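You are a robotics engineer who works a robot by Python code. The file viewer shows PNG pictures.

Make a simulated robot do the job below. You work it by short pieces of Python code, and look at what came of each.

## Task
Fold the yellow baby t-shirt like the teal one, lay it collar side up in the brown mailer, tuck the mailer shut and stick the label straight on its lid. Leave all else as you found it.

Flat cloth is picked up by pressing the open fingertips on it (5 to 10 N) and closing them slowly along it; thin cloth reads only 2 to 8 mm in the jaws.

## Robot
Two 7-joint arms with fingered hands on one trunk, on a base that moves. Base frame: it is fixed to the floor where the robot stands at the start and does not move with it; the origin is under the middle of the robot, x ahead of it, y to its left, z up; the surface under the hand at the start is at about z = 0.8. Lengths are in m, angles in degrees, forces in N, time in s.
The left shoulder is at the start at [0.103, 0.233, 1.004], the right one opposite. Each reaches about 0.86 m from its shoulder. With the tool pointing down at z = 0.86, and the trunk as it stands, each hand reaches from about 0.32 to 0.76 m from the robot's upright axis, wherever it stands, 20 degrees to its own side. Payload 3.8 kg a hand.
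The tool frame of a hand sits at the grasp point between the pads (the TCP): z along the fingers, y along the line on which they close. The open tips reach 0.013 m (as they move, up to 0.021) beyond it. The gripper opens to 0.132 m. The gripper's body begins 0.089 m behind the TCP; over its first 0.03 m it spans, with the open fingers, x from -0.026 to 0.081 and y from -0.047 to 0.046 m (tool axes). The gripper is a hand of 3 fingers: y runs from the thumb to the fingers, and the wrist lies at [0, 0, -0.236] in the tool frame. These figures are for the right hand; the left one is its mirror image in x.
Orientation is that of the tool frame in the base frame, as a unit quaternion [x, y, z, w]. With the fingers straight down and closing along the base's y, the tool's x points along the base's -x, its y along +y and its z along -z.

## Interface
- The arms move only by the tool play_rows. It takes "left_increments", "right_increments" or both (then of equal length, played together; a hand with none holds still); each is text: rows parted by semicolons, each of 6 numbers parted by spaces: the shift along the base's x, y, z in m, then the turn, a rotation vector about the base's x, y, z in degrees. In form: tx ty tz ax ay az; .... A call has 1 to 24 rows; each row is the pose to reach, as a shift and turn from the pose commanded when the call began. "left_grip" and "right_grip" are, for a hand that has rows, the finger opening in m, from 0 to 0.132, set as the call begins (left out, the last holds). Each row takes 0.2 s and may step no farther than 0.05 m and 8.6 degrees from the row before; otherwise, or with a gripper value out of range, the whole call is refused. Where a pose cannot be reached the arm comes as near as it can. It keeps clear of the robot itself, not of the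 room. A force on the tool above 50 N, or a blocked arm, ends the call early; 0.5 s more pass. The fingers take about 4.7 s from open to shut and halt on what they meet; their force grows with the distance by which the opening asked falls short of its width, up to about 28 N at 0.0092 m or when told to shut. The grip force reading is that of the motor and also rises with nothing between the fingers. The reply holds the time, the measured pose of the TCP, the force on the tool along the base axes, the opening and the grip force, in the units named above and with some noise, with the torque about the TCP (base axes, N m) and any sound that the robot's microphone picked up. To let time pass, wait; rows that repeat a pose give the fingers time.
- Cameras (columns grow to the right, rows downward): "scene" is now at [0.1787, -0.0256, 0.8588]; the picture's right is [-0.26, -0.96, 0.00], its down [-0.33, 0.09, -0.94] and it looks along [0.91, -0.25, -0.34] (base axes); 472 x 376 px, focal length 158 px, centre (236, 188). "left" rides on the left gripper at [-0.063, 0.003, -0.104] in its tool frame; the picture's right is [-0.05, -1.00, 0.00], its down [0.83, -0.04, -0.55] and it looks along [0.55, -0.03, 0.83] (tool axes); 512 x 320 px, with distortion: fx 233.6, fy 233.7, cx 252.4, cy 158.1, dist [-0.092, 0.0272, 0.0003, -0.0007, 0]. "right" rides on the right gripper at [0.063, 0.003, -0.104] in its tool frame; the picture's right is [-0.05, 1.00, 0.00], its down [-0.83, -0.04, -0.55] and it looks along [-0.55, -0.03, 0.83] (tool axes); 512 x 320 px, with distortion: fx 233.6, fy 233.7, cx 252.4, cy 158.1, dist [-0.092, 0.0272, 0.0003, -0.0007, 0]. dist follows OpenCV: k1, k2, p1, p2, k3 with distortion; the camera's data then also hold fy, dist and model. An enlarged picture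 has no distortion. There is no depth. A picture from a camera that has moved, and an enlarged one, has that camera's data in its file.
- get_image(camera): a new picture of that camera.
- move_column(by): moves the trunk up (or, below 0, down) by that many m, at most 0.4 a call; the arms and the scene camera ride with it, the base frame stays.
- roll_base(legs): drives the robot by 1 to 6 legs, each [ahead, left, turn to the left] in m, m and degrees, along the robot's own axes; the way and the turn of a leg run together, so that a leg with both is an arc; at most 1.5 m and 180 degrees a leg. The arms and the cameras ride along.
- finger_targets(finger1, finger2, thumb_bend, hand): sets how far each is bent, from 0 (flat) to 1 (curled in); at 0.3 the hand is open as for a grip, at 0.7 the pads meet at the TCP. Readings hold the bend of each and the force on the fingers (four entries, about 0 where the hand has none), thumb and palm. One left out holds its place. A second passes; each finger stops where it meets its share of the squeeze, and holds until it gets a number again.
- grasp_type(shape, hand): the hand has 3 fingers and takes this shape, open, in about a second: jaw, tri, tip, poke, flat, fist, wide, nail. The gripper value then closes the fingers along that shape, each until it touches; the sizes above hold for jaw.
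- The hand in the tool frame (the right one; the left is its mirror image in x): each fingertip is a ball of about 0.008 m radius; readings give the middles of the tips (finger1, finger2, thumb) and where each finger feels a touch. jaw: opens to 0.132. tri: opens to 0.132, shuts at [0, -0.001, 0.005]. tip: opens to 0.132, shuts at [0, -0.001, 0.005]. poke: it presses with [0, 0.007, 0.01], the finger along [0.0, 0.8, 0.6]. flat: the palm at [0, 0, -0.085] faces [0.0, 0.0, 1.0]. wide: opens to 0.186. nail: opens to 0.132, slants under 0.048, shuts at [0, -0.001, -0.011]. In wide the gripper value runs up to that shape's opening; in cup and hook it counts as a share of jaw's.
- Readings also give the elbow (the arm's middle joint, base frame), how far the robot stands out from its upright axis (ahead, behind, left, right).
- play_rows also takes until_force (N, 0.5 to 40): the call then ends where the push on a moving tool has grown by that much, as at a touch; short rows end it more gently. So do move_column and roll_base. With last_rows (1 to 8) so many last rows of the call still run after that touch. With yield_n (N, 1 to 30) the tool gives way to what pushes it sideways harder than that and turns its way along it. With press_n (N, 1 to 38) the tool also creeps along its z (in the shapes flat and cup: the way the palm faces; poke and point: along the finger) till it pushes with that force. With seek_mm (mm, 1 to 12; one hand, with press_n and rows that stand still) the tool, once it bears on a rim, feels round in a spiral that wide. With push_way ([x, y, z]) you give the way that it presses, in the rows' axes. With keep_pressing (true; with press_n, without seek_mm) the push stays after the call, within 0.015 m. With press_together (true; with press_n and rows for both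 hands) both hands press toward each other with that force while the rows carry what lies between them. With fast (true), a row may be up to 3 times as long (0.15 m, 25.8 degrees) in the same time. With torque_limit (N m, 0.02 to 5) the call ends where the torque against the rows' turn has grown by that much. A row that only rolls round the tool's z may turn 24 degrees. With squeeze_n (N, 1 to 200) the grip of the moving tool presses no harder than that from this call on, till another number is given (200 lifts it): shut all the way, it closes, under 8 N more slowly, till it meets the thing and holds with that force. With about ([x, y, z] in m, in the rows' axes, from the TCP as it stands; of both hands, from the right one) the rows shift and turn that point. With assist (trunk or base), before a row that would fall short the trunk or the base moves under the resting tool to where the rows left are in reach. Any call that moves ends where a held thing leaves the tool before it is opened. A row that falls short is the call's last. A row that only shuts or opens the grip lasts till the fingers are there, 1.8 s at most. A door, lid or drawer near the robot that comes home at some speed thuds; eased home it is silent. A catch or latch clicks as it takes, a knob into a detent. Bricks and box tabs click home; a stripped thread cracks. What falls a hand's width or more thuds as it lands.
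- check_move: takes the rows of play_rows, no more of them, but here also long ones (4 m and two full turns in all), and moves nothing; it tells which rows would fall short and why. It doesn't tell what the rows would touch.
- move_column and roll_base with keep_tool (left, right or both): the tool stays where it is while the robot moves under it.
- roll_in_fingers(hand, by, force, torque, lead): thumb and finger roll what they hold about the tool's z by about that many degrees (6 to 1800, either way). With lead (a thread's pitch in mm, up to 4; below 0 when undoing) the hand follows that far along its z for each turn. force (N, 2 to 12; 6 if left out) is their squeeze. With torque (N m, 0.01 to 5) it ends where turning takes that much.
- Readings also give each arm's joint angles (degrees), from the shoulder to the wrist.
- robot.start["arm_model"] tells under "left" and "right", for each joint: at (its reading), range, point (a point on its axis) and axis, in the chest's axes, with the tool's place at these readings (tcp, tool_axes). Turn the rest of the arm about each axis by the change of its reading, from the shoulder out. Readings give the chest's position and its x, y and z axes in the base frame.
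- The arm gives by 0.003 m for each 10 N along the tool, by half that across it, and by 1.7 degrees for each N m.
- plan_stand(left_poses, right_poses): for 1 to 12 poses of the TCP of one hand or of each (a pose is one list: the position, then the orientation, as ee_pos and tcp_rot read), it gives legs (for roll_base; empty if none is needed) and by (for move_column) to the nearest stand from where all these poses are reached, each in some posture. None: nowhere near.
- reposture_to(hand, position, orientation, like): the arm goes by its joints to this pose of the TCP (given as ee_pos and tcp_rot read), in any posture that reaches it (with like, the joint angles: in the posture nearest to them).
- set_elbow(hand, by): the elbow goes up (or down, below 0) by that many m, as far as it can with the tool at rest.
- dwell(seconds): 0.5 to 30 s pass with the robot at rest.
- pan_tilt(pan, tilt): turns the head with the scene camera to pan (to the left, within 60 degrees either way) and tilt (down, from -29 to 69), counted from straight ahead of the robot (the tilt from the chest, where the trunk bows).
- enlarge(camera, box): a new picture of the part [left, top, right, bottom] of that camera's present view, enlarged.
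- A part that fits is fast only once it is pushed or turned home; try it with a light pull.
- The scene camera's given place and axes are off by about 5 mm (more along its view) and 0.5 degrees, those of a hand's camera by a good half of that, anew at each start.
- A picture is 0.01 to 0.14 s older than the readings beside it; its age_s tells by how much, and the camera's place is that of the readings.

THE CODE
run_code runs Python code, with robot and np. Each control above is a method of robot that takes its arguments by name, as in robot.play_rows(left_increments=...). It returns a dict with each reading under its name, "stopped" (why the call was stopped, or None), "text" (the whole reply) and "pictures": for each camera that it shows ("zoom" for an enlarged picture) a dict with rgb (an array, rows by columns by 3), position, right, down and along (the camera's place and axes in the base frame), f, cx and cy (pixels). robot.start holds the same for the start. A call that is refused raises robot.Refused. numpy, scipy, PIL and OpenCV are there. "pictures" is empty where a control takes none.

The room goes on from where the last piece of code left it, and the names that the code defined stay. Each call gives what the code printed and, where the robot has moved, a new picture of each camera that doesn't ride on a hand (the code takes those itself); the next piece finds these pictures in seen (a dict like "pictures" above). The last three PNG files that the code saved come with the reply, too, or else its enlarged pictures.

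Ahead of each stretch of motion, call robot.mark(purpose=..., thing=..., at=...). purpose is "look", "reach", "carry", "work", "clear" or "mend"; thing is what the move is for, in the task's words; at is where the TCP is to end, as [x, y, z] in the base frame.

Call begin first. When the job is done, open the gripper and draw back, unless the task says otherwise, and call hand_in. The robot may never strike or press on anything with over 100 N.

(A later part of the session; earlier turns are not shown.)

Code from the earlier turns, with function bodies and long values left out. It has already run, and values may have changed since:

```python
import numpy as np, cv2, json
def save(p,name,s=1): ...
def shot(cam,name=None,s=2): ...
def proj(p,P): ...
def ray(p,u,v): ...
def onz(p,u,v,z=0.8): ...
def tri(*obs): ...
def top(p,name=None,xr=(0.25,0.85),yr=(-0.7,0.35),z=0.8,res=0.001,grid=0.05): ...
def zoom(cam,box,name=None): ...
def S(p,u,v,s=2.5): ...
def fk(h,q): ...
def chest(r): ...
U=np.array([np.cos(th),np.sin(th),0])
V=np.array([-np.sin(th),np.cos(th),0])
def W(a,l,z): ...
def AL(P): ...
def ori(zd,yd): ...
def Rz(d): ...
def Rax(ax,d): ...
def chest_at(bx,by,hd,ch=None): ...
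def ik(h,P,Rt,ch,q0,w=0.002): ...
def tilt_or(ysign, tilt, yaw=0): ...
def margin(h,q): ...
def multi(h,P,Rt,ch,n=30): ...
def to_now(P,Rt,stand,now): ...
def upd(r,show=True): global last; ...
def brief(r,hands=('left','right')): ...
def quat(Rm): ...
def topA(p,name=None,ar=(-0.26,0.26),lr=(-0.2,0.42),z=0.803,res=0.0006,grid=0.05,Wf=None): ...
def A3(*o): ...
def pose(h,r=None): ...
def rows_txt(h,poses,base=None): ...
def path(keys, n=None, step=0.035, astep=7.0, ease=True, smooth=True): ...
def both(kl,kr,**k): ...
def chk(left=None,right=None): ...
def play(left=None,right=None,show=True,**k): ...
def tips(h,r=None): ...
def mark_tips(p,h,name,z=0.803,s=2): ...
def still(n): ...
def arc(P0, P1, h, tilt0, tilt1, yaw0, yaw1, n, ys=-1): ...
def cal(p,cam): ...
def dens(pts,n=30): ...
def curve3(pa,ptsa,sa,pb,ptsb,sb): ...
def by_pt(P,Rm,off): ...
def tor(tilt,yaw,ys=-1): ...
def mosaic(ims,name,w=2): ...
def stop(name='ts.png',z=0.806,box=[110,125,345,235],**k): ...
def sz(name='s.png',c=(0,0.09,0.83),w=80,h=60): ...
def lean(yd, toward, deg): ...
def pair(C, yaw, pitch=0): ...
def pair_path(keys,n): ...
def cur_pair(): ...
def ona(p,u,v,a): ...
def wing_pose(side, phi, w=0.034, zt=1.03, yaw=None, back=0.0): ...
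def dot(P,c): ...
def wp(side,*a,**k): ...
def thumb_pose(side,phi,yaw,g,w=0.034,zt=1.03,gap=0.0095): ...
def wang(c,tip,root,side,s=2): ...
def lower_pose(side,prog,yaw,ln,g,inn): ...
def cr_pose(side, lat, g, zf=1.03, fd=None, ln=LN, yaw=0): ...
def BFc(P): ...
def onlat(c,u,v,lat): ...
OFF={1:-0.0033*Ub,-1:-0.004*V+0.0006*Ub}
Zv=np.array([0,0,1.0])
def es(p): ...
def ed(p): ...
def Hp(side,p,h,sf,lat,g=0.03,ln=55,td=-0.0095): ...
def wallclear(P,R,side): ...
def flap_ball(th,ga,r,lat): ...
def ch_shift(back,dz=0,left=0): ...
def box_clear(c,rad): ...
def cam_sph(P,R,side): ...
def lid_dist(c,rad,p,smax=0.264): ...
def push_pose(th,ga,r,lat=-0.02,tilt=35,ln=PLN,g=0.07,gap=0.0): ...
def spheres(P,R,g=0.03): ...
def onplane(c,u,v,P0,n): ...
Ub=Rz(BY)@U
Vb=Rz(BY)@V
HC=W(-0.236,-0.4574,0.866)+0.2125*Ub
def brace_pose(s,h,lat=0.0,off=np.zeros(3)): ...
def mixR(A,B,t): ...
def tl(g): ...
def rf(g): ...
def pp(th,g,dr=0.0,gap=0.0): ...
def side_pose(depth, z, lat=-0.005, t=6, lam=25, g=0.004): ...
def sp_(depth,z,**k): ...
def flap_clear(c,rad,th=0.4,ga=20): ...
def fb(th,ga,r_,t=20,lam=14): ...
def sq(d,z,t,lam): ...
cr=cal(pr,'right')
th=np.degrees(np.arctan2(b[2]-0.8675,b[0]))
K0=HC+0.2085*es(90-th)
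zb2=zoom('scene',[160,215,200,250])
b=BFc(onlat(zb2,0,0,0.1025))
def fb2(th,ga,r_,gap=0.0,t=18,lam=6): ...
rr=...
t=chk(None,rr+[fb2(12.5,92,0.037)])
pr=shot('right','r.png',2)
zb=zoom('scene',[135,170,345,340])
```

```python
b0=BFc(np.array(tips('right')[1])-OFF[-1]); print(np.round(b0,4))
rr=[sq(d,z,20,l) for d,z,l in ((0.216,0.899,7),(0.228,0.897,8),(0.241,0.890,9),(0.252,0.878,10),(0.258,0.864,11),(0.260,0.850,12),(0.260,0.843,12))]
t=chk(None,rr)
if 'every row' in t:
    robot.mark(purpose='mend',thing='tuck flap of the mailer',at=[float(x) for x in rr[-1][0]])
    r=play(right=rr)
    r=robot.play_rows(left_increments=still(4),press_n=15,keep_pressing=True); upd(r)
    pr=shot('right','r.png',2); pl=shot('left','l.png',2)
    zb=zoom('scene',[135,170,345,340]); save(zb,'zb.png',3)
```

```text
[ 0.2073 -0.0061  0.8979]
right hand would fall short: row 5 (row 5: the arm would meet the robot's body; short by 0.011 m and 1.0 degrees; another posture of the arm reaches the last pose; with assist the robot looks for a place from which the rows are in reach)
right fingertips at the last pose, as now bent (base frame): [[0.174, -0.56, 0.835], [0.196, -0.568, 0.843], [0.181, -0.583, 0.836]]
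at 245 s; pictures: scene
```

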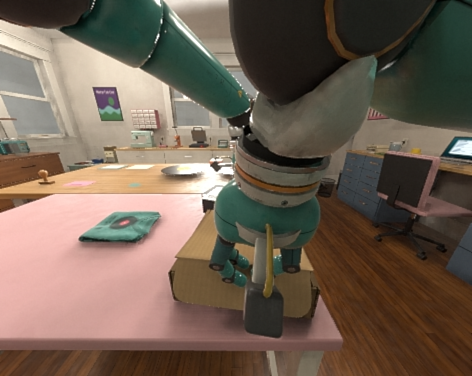

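```python
rr=[sq(d,z,t_,l) for d,z,t_,l in ((0.216,0.899,17.5,8),(0.228,0.897,17,11),(0.241,0.890,16,14),(0.252,0.878,15,16),(0.258,0.864,14,18),(0.260,0.850,14,18),(0.260,0.843,14,18))]
t=chk(None,rr+[sq(0.258,0.826,14,18)])
if 'every row' in t:
    robot.mark(purpose='mend',thing='tuck flap of the mailer',at=[float(x) for x in rr[-1][0]])
    r=play(right=rr)
    r=robot.play_rows(left_increments=still(4),press_n=15,keep_pressing=True); upd(r)
    pr=shot('right','r.png',2); pl=shot('left','l.png',2)
    zb=zoom('scene',[135,170,345,340]); save(zb,'zb.png',3)
```

```text
every row is in reach
right fingertips at the last pose, as now bent (base frame): [[0.176, -0.56, 0.82], [0.198, -0.568, 0.825], [0.182, -0.583, 0.818]]
t 247.5 stopped: None | base [-0.1278, -0.5154, -7.9] chest [-0.1419, -0.5136, 1.18]
  left [0.4445, -0.6288, 0.8788] AL [-0.03   -0.4884  0.8788] F [1.7, 0.3, 8.3] w 0.0035 gf 0.1 ff [8.1, 0.0, 0.0, 0.0, 0.1, 0.0] q [104, 7, -116, 30, -45, 69, 27]
  right [0.1813, -0.573, 0.8411] AL [-0.2983 -0.4688  0.8411] F [0.5, 0.3, 0.1] w 0.0043 gf 0.0 ff [0.0, 0.1, 0.0, 0.1, 0.0, 0.0] q [62, 40, -74, 133, 43, -83, 18]
  > right joints allow a turn about the tool's z of: [220.0, -300.0]
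t 248.8 stopped: None | base [-0.1278, -0.5155, -7.9] chest [-0.1424, -0.5136, 1.1799]
  left [0.4437, -0.6285, 0.878] AL [-0.0308 -0.4882  0.878 ] F [0.2, 0.7, 13.0] w 0.0029 gf 0.1 ff [12.6, 0.0, 0.0, 0.0, 0.0, 0.1] q [104, 7, -116, 30, -45, 69, 27]
  right [0.1809, -0.5731, 0.8409] AL [-0.2987 -0.469   0.8409] F [0.5, 0.5, -0.1] w 0.0043 gf 0.0 ff [0.0, 0.0, 0.0, 0.0, 0.0, 0.0] q [62, 40, -74, 133, 43, -83, 18]
  > left joints allow a turn about the tool's z of: [200.0, -150.0]
at 249 s; pictures: scene, r.png, l.png, zb.png
```

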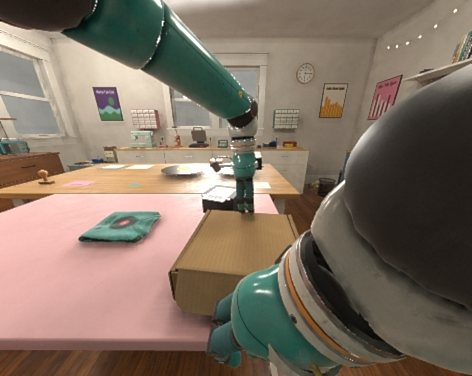

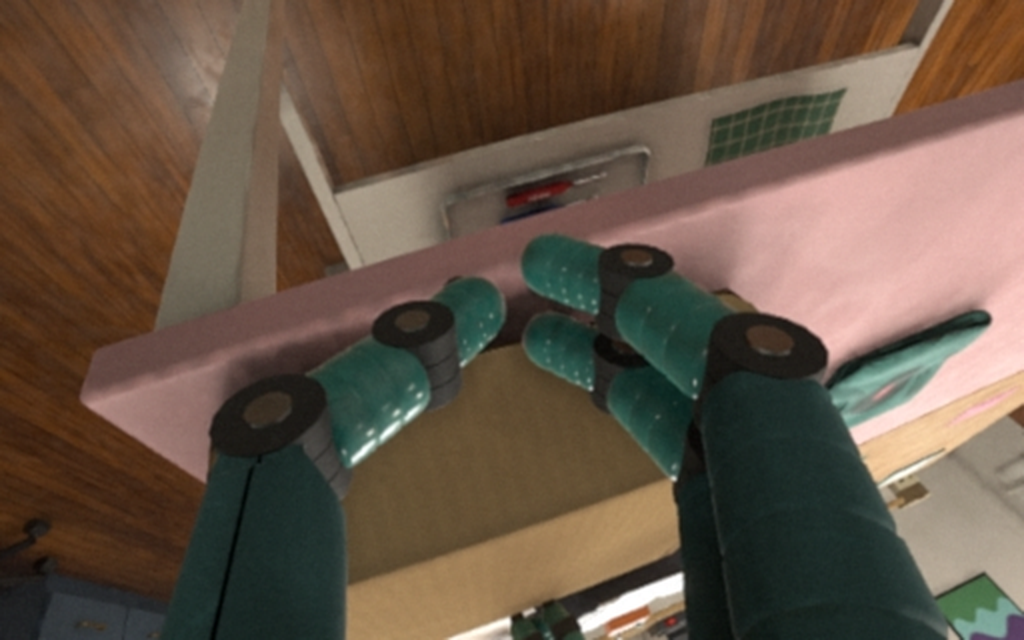

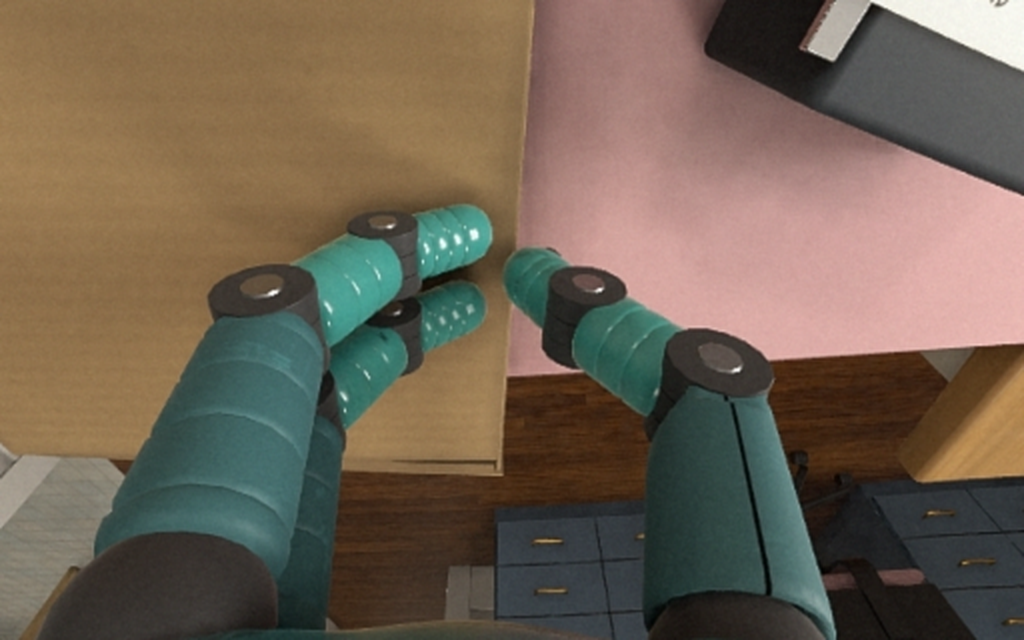

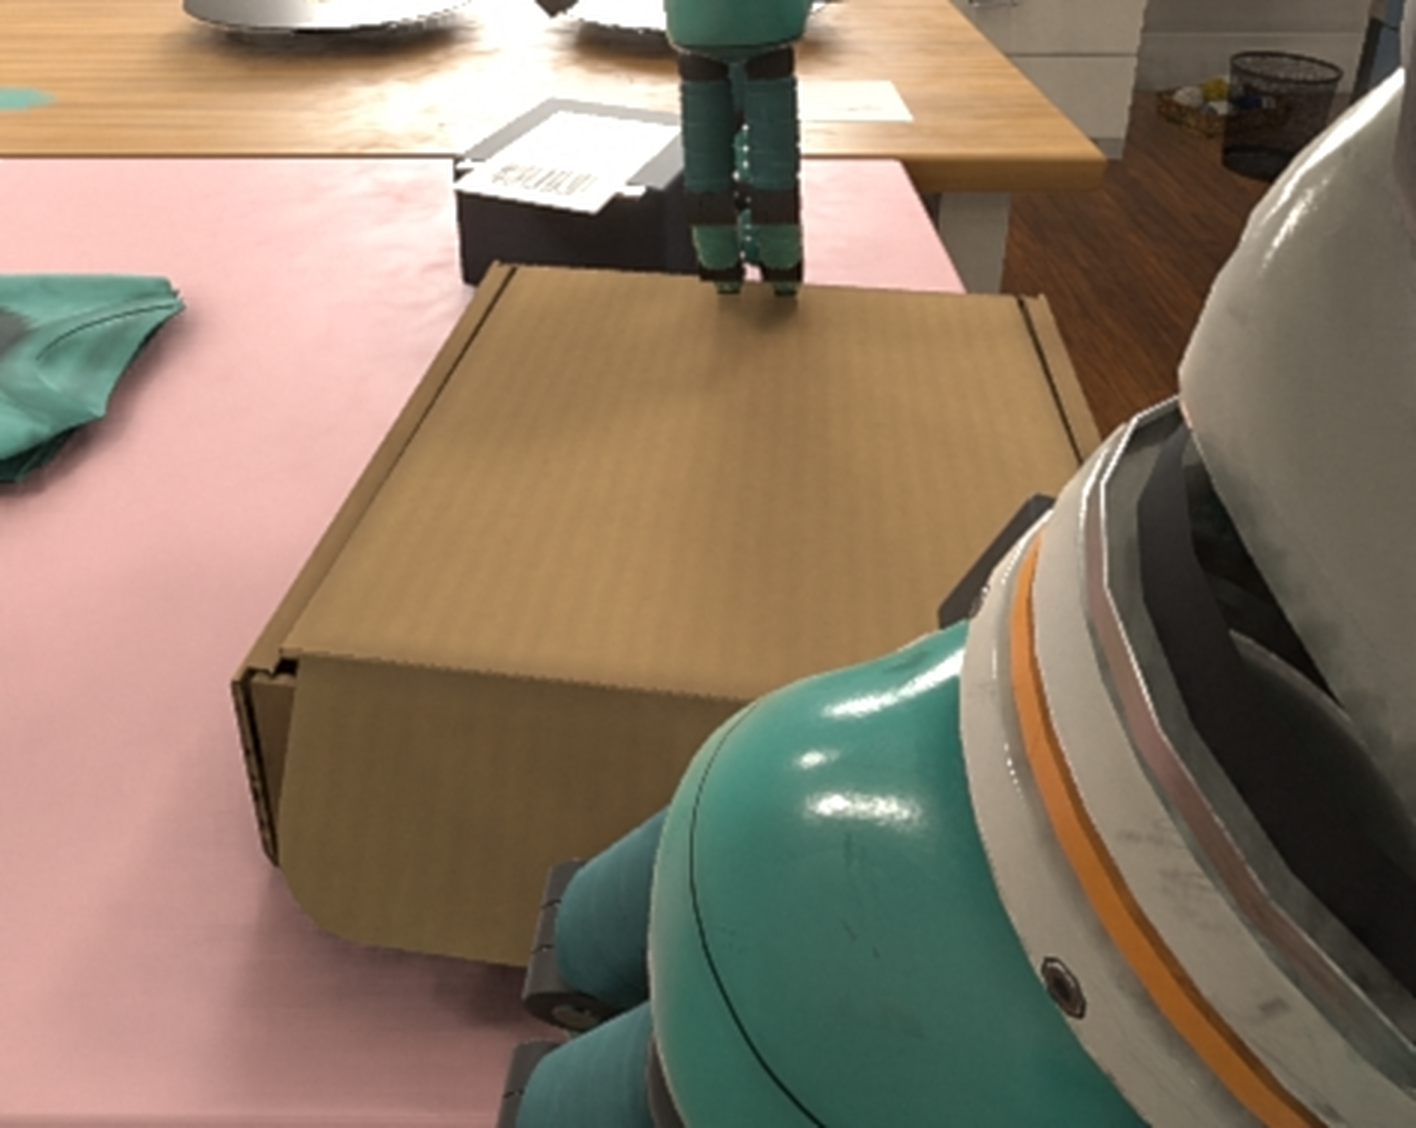

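```python
cr=cal(pr,'right'); cl=cal(pl,'left')
pp_={k:AL(onz(zb,u/3,v/3,zz)) for k,(u,v,zz) in dict(FLt=(232,681,0.864),BLt=(496,261,0.865),BRt=(1044,296,0.865)).items()}
print(pp_)
d=pp_['BLt']-pp_['FLt']; y1=np.degrees(np.arctan2(d[1],d[0])); d=pp_['BLt']-pp_['BRt']; y2=np.degrees(np.arctan2(-d[0],d[1])); print(y1,y2)
print('old frame',[np.round(BFc(W(*v)),4) for v in pp_.values()])
print('back edge L cam',[np.round(BFc(onz(cl,u/2,v/2,0.867)),4) for u,v in ((535,5),(521,190),(502,470))],'finger',np.round(BFc(np.array(tips('left')[0])),4))
print('crease',np.round(BFc(onlat(zb,280/3,652/3,0.1015)),4))
for zz in (0.820,0.824,0.828): print('tip',np.round(BFc(onz(cr,510/2,346/2,zz)-OFF[-1]),4),np.round(BFc(onz(zb,450/3,957/3,zz)),4))
print('table edge',[np.round(BFc(onz(cr,u/2,v/2,0.80)-OFF[-1]),4) for u,v in ((85,400),(330,320),(700,210))])
print('ball',np.round(BFc(np.array(tips('right')[1])-OFF[-1]),4))
```

```text
{'FLt': array([-0.2178, -0.3457,  0.864 ]), 'BLt': array([-0.0042, -0.3737,  0.865 ]), 'BRt': array([-0.0344, -0.6003,  0.865 ])}
-7.477960447517916 -7.581160788967721
old frame [array([0.2103, 0.1131, 0.864 ]), array([-0.0051,  0.1157,  0.865 ]), array([-0.0073, -0.1129,  0.865 ])]
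back edge L cam [array([0.0003, 0.0605, 0.867 ]), array([0.0001, 0.0199, 0.867 ]), array([-0.0015, -0.1031,  0.867 ])] finger [0.014  0.0098 0.8723]
crease [0.2071 0.1015 0.8715]
tip [ 0.2316 -0.0078  0.82  ] [0.2359 0.0528 0.82  ]
tip [ 0.2368 -0.0093  0.824 ] [0.2382 0.0516 0.824 ]
tip [ 0.2421 -0.0108  0.828 ] [0.2405 0.0505 0.828 ]
table edge [array([ 0.2297, -0.1512,  0.8   ]), array([ 0.2426, -0.066 ,  0.8   ]), array([0.2607, 0.0748, 0.8   ])]
ball [ 0.2587 -0.0048  0.8417]
at 249 s; pictures: none, as the robot has not moved
```

```python
HC=HC+0.0035*Ub+0.0008*Vb; BY=-7.55; Ub=Rz(BY)@U; Vb=Rz(BY)@V
pre=[(0.2615,0.834,13.5,15),(0.2595,0.823,13,11),(0.255,0.817,12.5,8)]
tipp=[(0.2415,0.8255,0),(0.236,0.828,0.001),(0.231,0.835,0.0015),(0.226,0.847,0.002),(0.2215,0.862,0.002),(0.2165,0.877,0.002),(0.209,0.887,0.002),(0.203,0.891,0.002),(0.2005,0.891,0.002)]
tls=[12,12,12,12,12,12,11,9,7]
rr=[sq(*p) for p in pre]+[sq(d+0.0085-0.009*np.tan(np.radians(t_))-e,z-0.009,t_,7) for (d,z,e),t_ in zip(tipp,tls)]
print([np.round(BFc(P-OFF[-1]+R@np.array([-0.012,0.01,0.005])),3) for P,R in rr])
t=chk(None,rr)
if 'every row' in t:
    robot.mark(purpose='work',thing='tuck flap of the mailer',at=[float(x) for x in rr[-1][0]])
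    r=play(right=rr)
    pr=shot('right','r.png',2)
    zb=zoom('scene',[135,170,345,340]); save(zb,'zb.png',3)
```

```text
[array([ 0.262, -0.004,  0.834]), array([ 0.26 , -0.004,  0.823]), array([ 0.255, -0.004,  0.817]), array([ 0.248, -0.004,  0.816]), array([ 0.242, -0.004,  0.819]), array([ 0.236, -0.004,  0.826]), array([ 0.231, -0.004,  0.838]), array([ 0.226, -0.004,  0.853]), array([ 0.221, -0.004,  0.868]), array([ 0.214, -0.004,  0.878]), array([ 0.208, -0.004,  0.882]), array([ 0.206, -0.004,  0.882])]
every row is in reach
right fingertips at the last pose, as now bent (base frame): [[0.227, -0.577, 0.88], [0.25, -0.583, 0.883], [0.233, -0.6, 0.88]]
t 251.8 stopped: None | base [-0.1278, -0.5155, -7.9] chest [-0.1427, -0.5133, 1.1801]
  left [0.4449, -0.6291, 0.8818] AL [-0.0296 -0.4886  0.8818] F [2.4, -0.3, 15.7] w 0.0029 gf 0.0 ff [14.6, 0.2, 0.0, 0.1, 0.1, 0.0] q [104, 7, -116, 30, -45, 69, 27]
  right [0.2344, -0.5893, 0.8852] AL [-0.2435 -0.4778  0.8852] F [-2.2, 1.1, -0.6] w 0.0038 gf 0.0 ff [0.0, 2.6, 0.1, 0.0, 0.0, 0.0] q [72, 38, -65, 118, 66, -90, 8]
  > right joints allow a turn about the tool's z of: [180.0, -190.0]
at 252 s; pictures: scene, r.png, zb.png
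```

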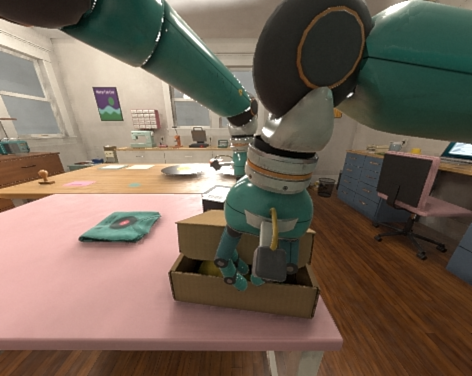

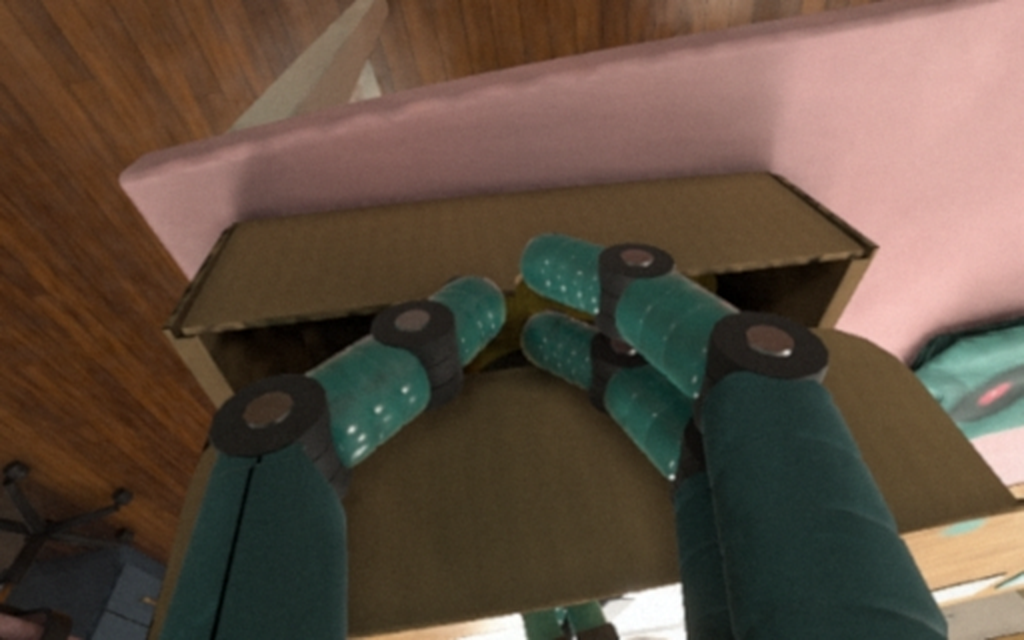

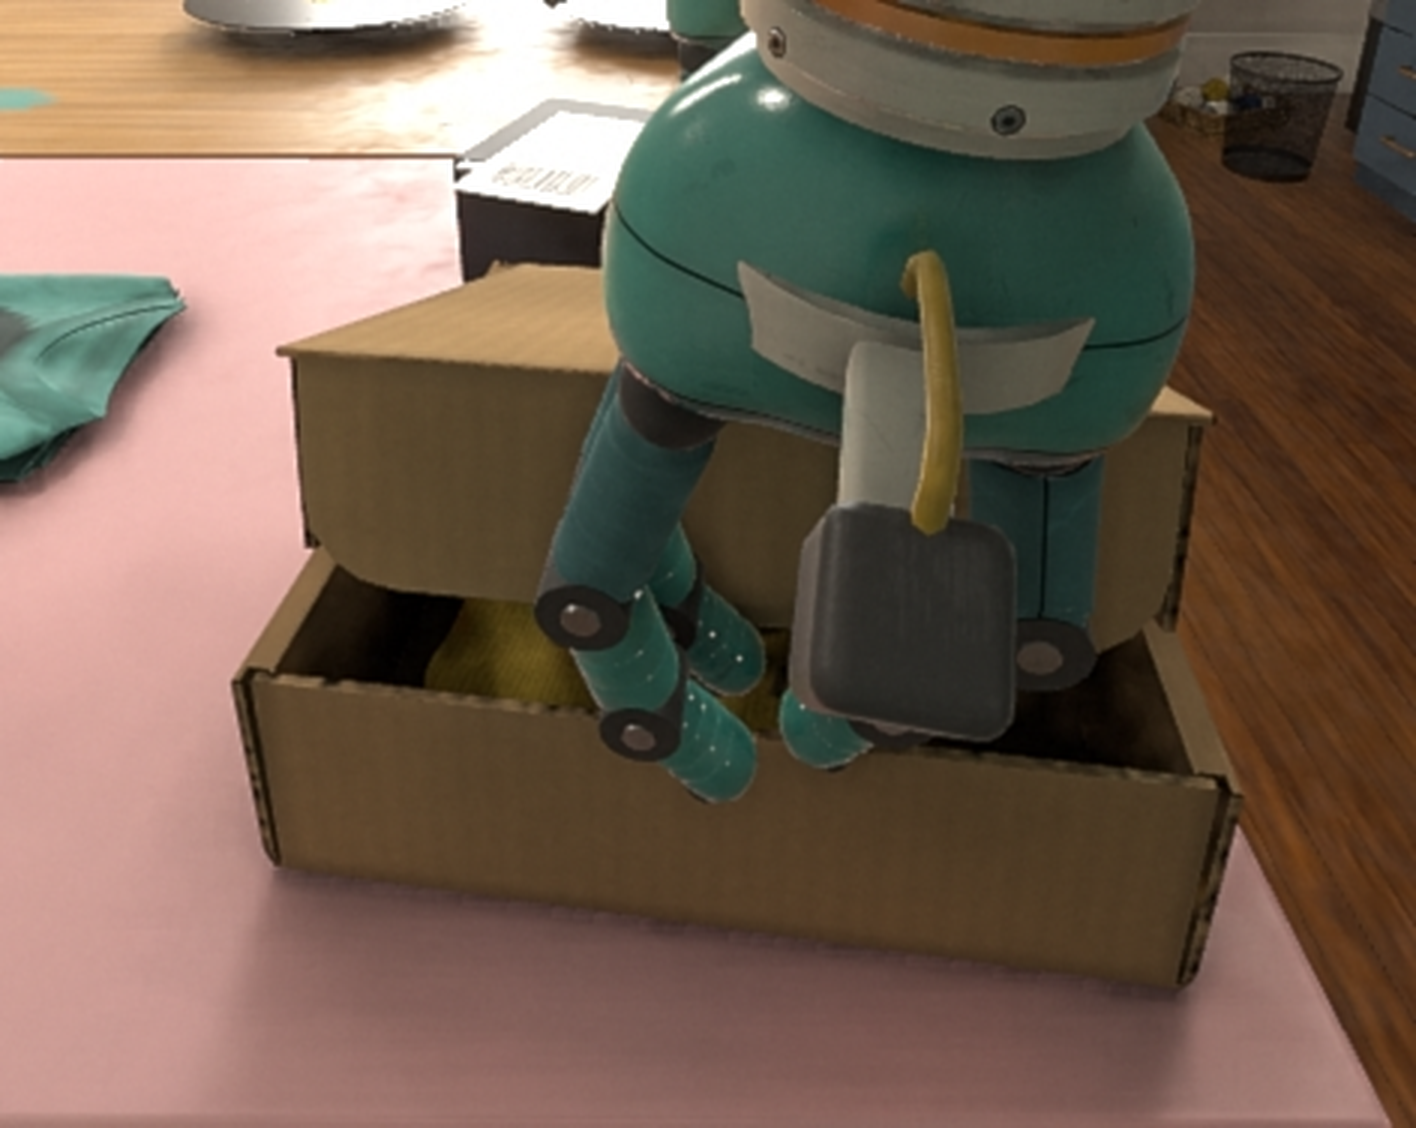

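```python
rows=[]
for i,x in enumerate((0.003,0.007,0.012,0.017,0.022,0.026,0.029,0.03,0.03,0.03)):
    d=-x*Ub+min(x,0.012)*0.3*Zv
    rows.append('%.5f %.5f %.5f 0 0 0'%tuple(d))
robot.mark(purpose='work',thing='lid of the brown mailer',at=[float(x) for x in pose('left')[0]-0.03*Ub])
r=robot.play_rows(left_increments='; '.join(rows),press_n=16,keep_pressing=True); upd(r)
pr=shot('right','r.png',2); pl=shot('left','l.png',2)
zb=zoom('scene',[135,170,345,340]); save(zb,'zb.png',3)
```

```text
t 254.5 stopped: None | base [-0.1278, -0.5155, -7.9] chest [-0.1419, -0.5137, 1.1801]
  left [0.421, -0.6233, 0.8856] AL [-0.054  -0.4861  0.8856] F [10.3, -3.0, 19.2] w 0.0035 gf 0.1 ff [18.6, 2.4, 0.0, 0.0, 0.1, 0.0] q [109, 15, -117, 50, -47, 61, 35]
  right [0.2341, -0.5898, 0.8845] AL [-0.2437 -0.4783  0.8845] F [-4.0, 1.3, -1.8] w 0.0041 gf 0.0 ff [0.0, 4.4, 0.0, 0.0, 0.0, 0.0] q [72, 38, -66, 118, 66, -90, 8]
  > left joints allow a turn about the tool's z of: [210.0, -150.0]
at 254 s; pictures: scene, r.png, l.png, zb.png
```

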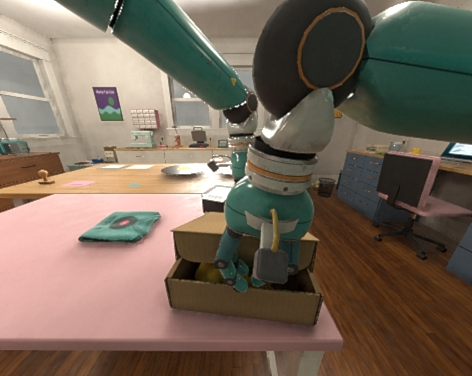

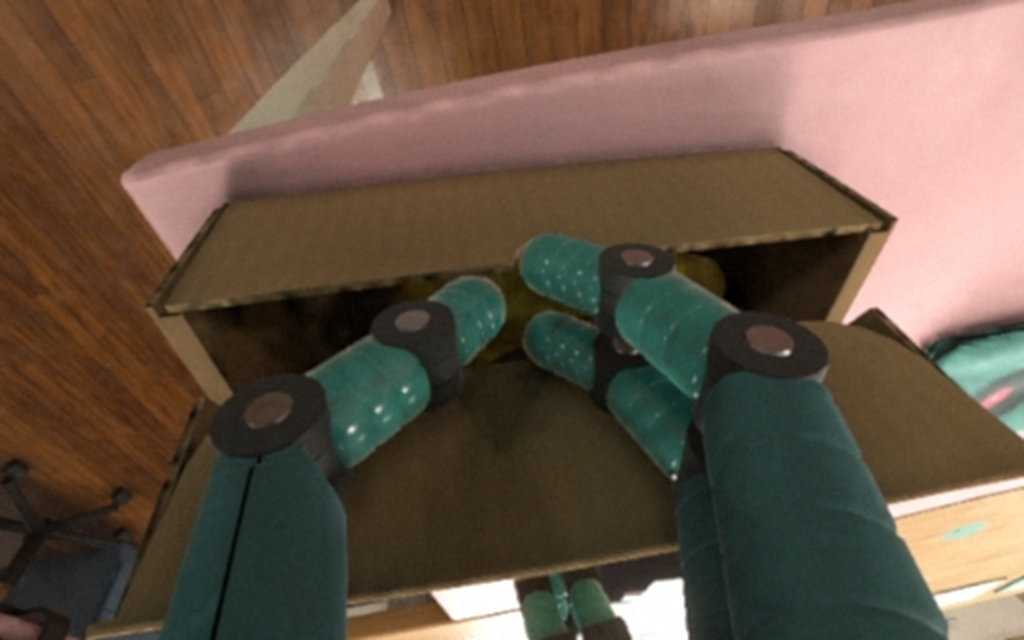

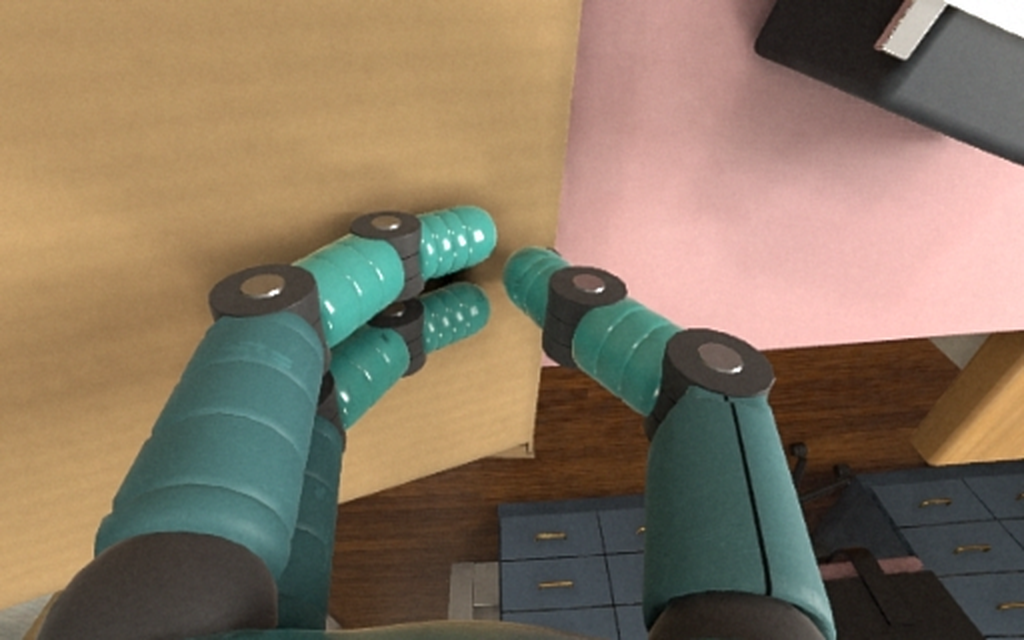

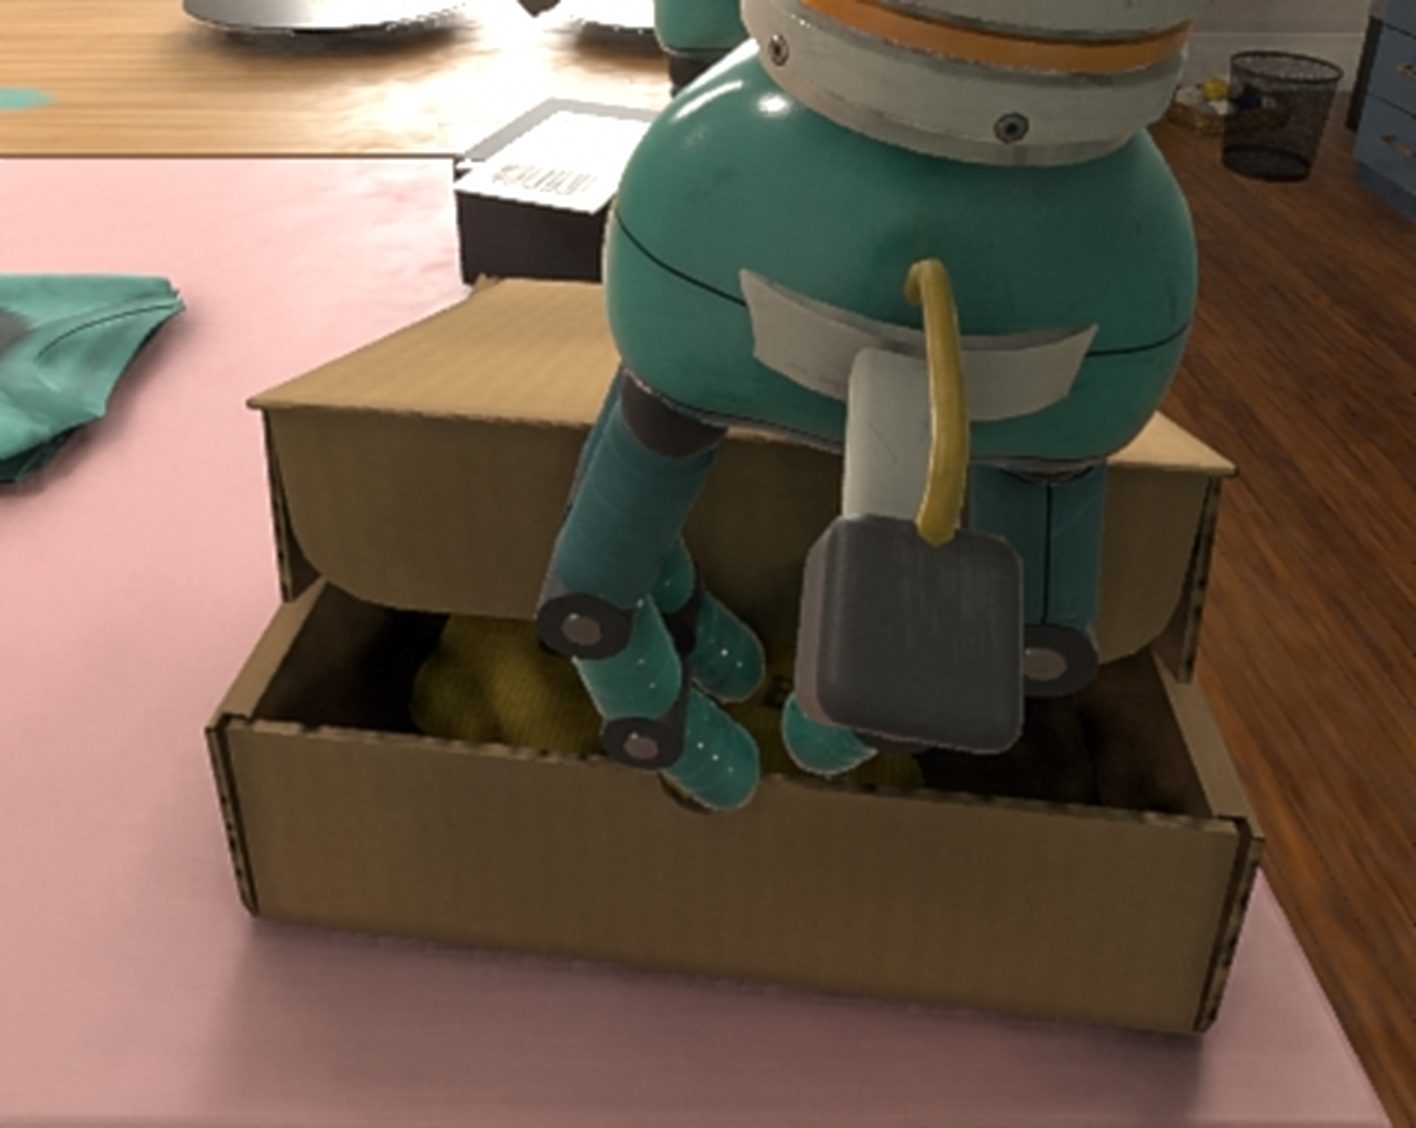

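```python
cr=cal(pr,'right'); cl=cal(pl,'left')
A_=AL(onz(zb,205/3,728/3,0.864)); B_=AL(onz(zb,1265/3,840/3,0.864)); d=A_-B_; yb=np.degrees(np.arctan2(-d[0],d[1])); print(A_,B_,yb,np.linalg.norm(d))
BY=float(yb); Ub=Rz(BY)@U; Vb=Rz(BY)@V
HC=W(*((A_+B_)/2))+0.2125*Ub; HC[2]=0.866; print(AL(HC))
print('R cam corners',np.round(BFc(onz(cr,146/2,308/2,0.864)-OFF[-1]),4),np.round(BFc(onz(cr,897/2,219/2,0.864)-OFF[-1]),4))
b=BFc(onlat(zb,246/3,404/3,0.1025)); print('crease',np.round(b,4),np.degrees(np.arctan2(b[2]-0.8675,b[0])))
for zz in (0.880,0.884,0.888): print('tip',np.round(BFc(onz(cr,505/2,363/2,zz)-OFF[-1]),4),np.round(BFc(onz(zb,480/3,613/3,zz)),4))
b0=BFc(np.array(tips('right')[1])-OFF[-1]); print('ball',np.round(b0,4),'left finger',np.round(BFc(np.array(tips('left')[0])),4))
```

```text
[-0.2302 -0.3448  0.864 ] [-0.2561 -0.574   0.864 ] -6.457103977890281 0.23073297551888597
[-0.032  -0.4833  0.866 ]
R cam corners [ 0.2121 -0.1174  0.864 ] [0.2124 0.1161 0.864 ]
crease [0.1962 0.1025 0.9412] 20.60267647109352
tip [ 0.1875 -0.0165  0.88  ] [0.1881 0.0569 0.88  ]
tip [ 0.1917 -0.0168  0.884 ] [0.1919 0.0555 0.884 ]
tip [ 0.196  -0.0171  0.888 ] [0.1957 0.054  0.888 ]
ball [ 0.1962 -0.0042  0.882 ] left finger [0.0293 0.0071 0.8803]
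at 254 s; pictures: none, as the robot has not moved
```

```python
rr=[sq(0.1985,0.885,7,7),sq(0.2015,0.8885,7,7),sq(0.2045,0.8905,8,7),sq(0.2075,0.889,9,7),sq(0.2095,0.885,10,7),sq(0.2105,0.881,11,7),sq(0.211,0.879,11,7)]
robot.mark(purpose='work',thing='tuck flap of the mailer',at=[float(x) for x in rr[-1][0]])
r=play(right=rr)
pr=shot('right','r.png',2); pl=shot('left','l.png',2)
zb=zoom('scene',[135,170,345,340]); save(zb,'zb.png',3)
```

```text
t 256.4 stopped: None | base [-0.1278, -0.5155, -7.9] chest [-0.1419, -0.5137, 1.1802]
  left [0.4189, -0.6226, 0.8864] AL [-0.0562 -0.4857  0.8864] F [6.5, -1.8, 16.0] w 0.0032 gf 0.1 ff [16.6, 0.1, 0.1, 0.0, 0.0, 0.0] q [109, 15, -117, 50, -47, 61, 35]
  right [0.2199, -0.5874, 0.8808] AL [-0.2581 -0.4779  0.8808] F [-2.4, 0.6, -2.0] w 0.0038 gf 0.0 ff [0.0, 3.0, 0.0, 0.1, 0.1, 0.1] q [72, 38, -69, 123, 61, -91, 13]
  > right joints allow a turn about the tool's z of: [170.0, -200.0]
at 256 s; pictures: scene, r.png, l.png, zb.png
```

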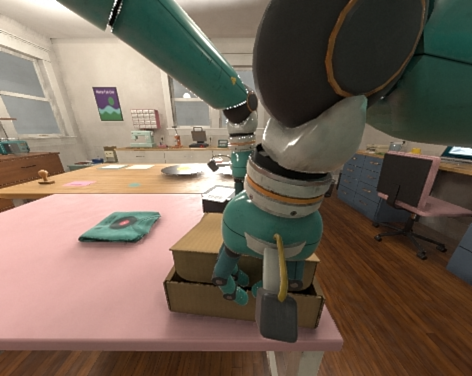

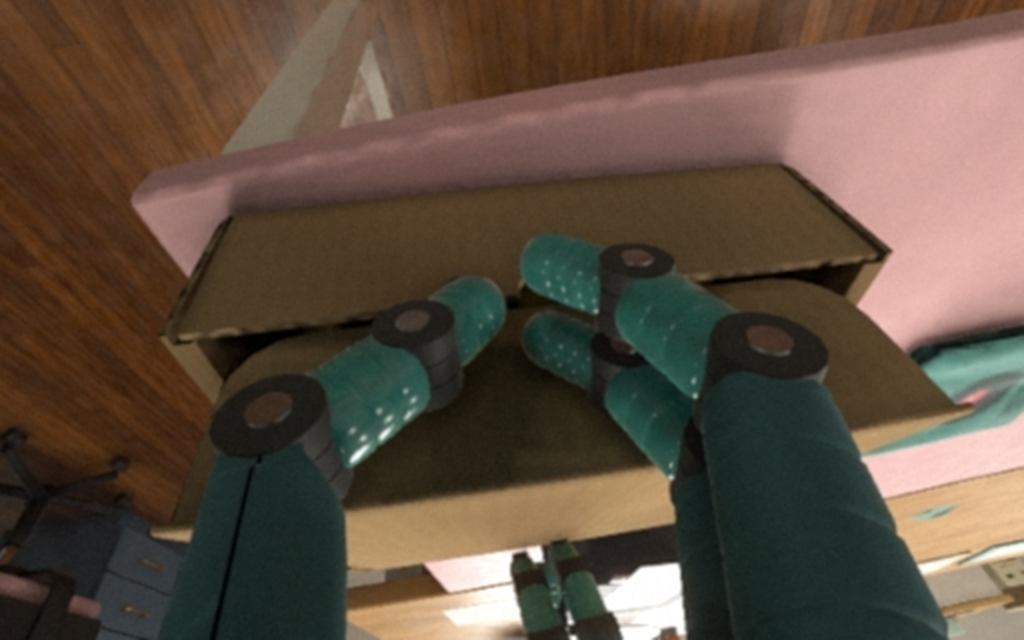

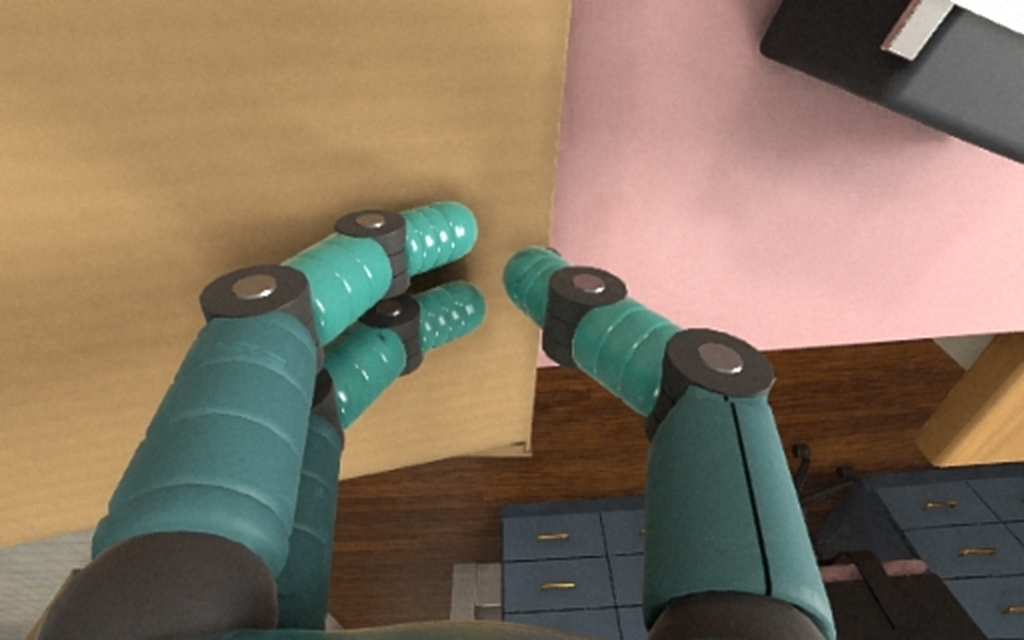

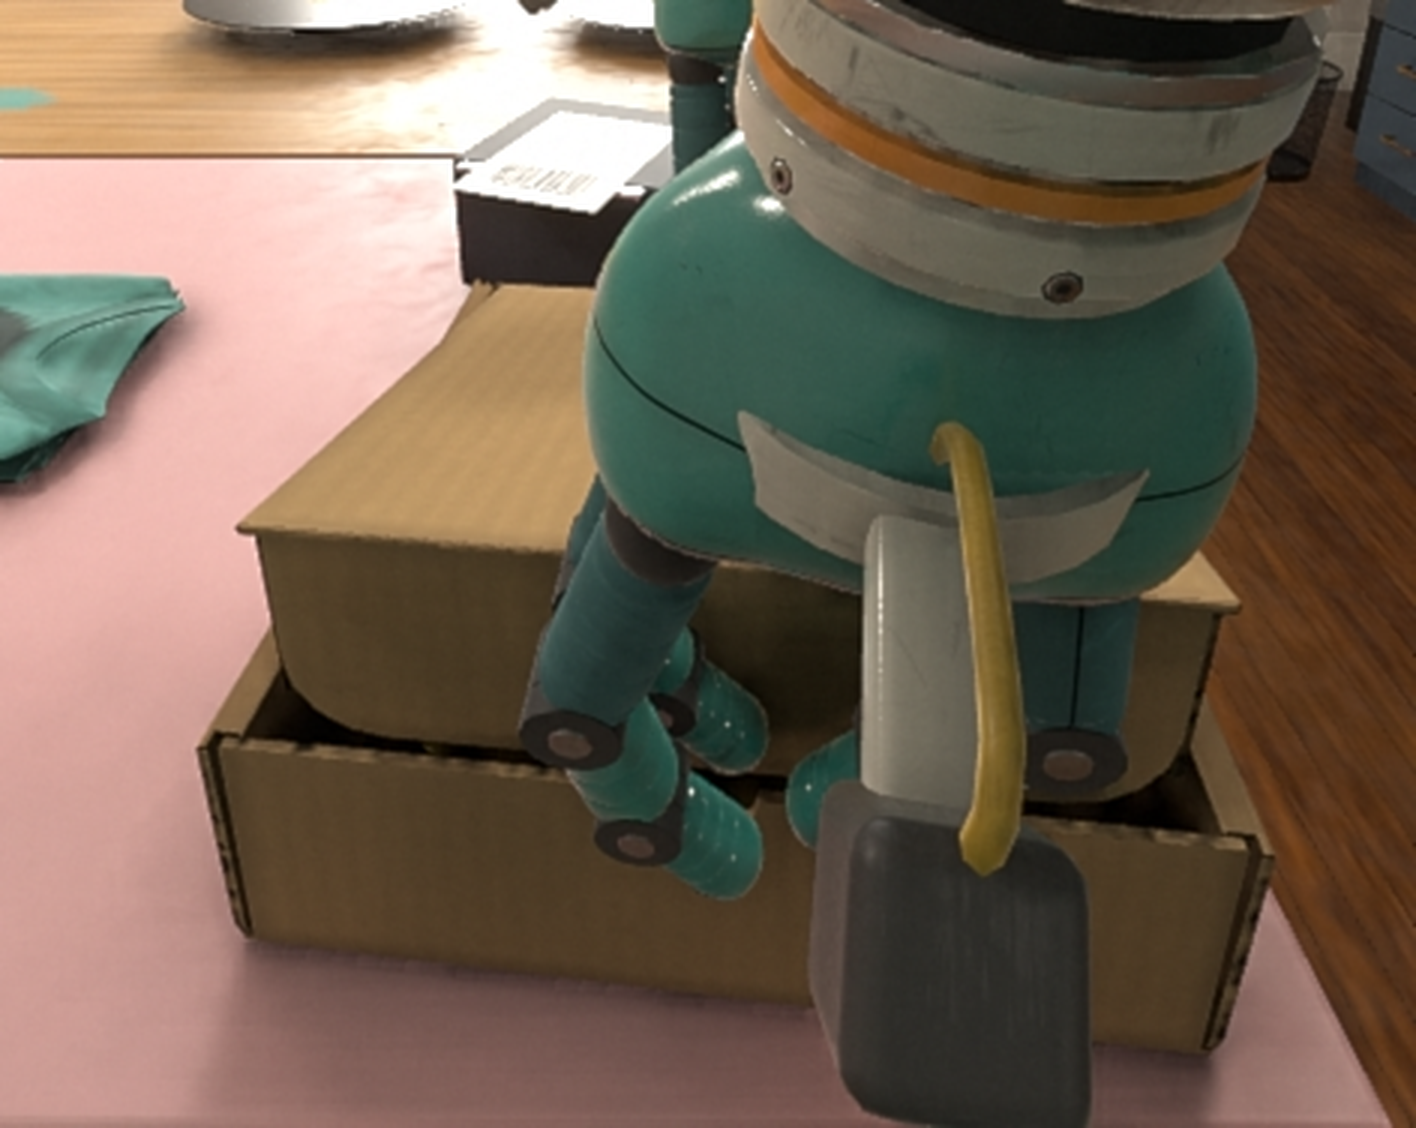

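```python
cr=cal(pr,'right')
A_=AL(onz(zb,196/3,746/3,0.864)); B_=AL(onz(zb,1273/3,856/3,0.864)); d=A_-B_; yb=np.degrees(np.arctan2(-d[0],d[1])); print(A_,B_,yb,np.linalg.norm(d))
BY=float(yb); Ub=Rz(BY)@U; Vb=Rz(BY)@V
HC=W(*((A_+B_)/2))+0.2125*Ub; HC[2]=0.866; print(AL(HC))
for (u,v),la in (((236,527),0.1025),((1243,610),-0.1025)):
    b=BFc(onlat(zb,u/3,v/3,la)); print('crease',np.round(b,4),np.degrees(np.arctan2(b[2]-0.8675,b[0])))
for zz in (0.856,0.860,0.864): print('tip',np.round(BFc(onz(cr,515/2,308/2,zz)-OFF[-1]),4),np.round(BFc(onz(zb,470/3,745/3,zz)),4))
b0=BFc(np.array(tips('right')[1])-OFF[-1]); print('ball',np.round(b0,4),'thumb',np.round(BFc(np.array(tips('right')[2])-OFF[-1]),4))
```

```text
[-0.2344 -0.3446  0.864 ] [-0.2591 -0.574   0.864 ] -6.140867527911345 0.23074235953957134
[-0.0355 -0.482   0.866 ]
crease [0.2032 0.1025 0.9183] 14.028589401751953
crease [ 0.2054 -0.1025  0.9196] 14.23954707775467
tip [ 0.1988 -0.0109  0.856 ] [0.1994 0.0566 0.856 ]
tip [ 0.2027 -0.0114  0.86  ] [0.2025 0.0553 0.86  ]
tip [ 0.2065 -0.012   0.864 ] [0.2056 0.0541 0.864 ]
ball [ 0.2056 -0.004   0.879 ] thumb [ 0.219  -0.025   0.8757]
at 256 s; pictures: none, as the robot has not moved
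```

```python
rr=[sq(0.208,0.876,11,7),sq(0.211,0.8735,11,7),sq(0.215,0.8728,11,7),sq(0.220,0.873,11,7),sq(0.226,0.877,10,7),sq(0.229,0.893,9,6),sq(0.226,0.915,7,5),sq(0.214,0.934,5,4),sq(0.194,0.941,3,3),sq(0.18,0.939,2,2)]
t=chk(None,rr)
robot.mark(purpose='work',thing='tuck flap of the mailer',at=[float(x) for x in rr[-1][0]])
r=play(right=rr[:5])
pr=shot('right','r.png',2)
zb=zoom('scene',[135,170,345,340]); save(zb,'zb.png',3)
```

```text
every row is in reach
right fingertips at the last pose, as now bent (base frame): [[0.237, -0.581, 0.938], [0.261, -0.587, 0.938], [0.244, -0.605, 0.939]]
t 257.9 stopped: None | base [-0.1278, -0.5154, -7.9] chest [-0.1418, -0.5135, 1.1802]
  left [0.4161, -0.6217, 0.8799] AL [-0.0591 -0.4852  0.8799] F [2.4, 1.1, 10.9] w 0.0035 gf 0.0 ff [10.3, 0.1, 0.0, 0.0, 0.0, 0.1] q [108, 14, -117, 50, -47, 61, 35]
  right [0.2024, -0.5831, 0.8787] AL [-0.2761 -0.476   0.8787] F [0.2, -0.2, -0.2] w 0.0046 gf 0.1 ff [0.1, 0.0, 0.0, 0.0, 0.0, 0.0] q [72, 37, -69, 125, 61, -92, 14]
  > right joints allow a turn about the tool's z of: [170.0, -200.0]
at 258 s; pictures: scene, r.png, zb.png
```

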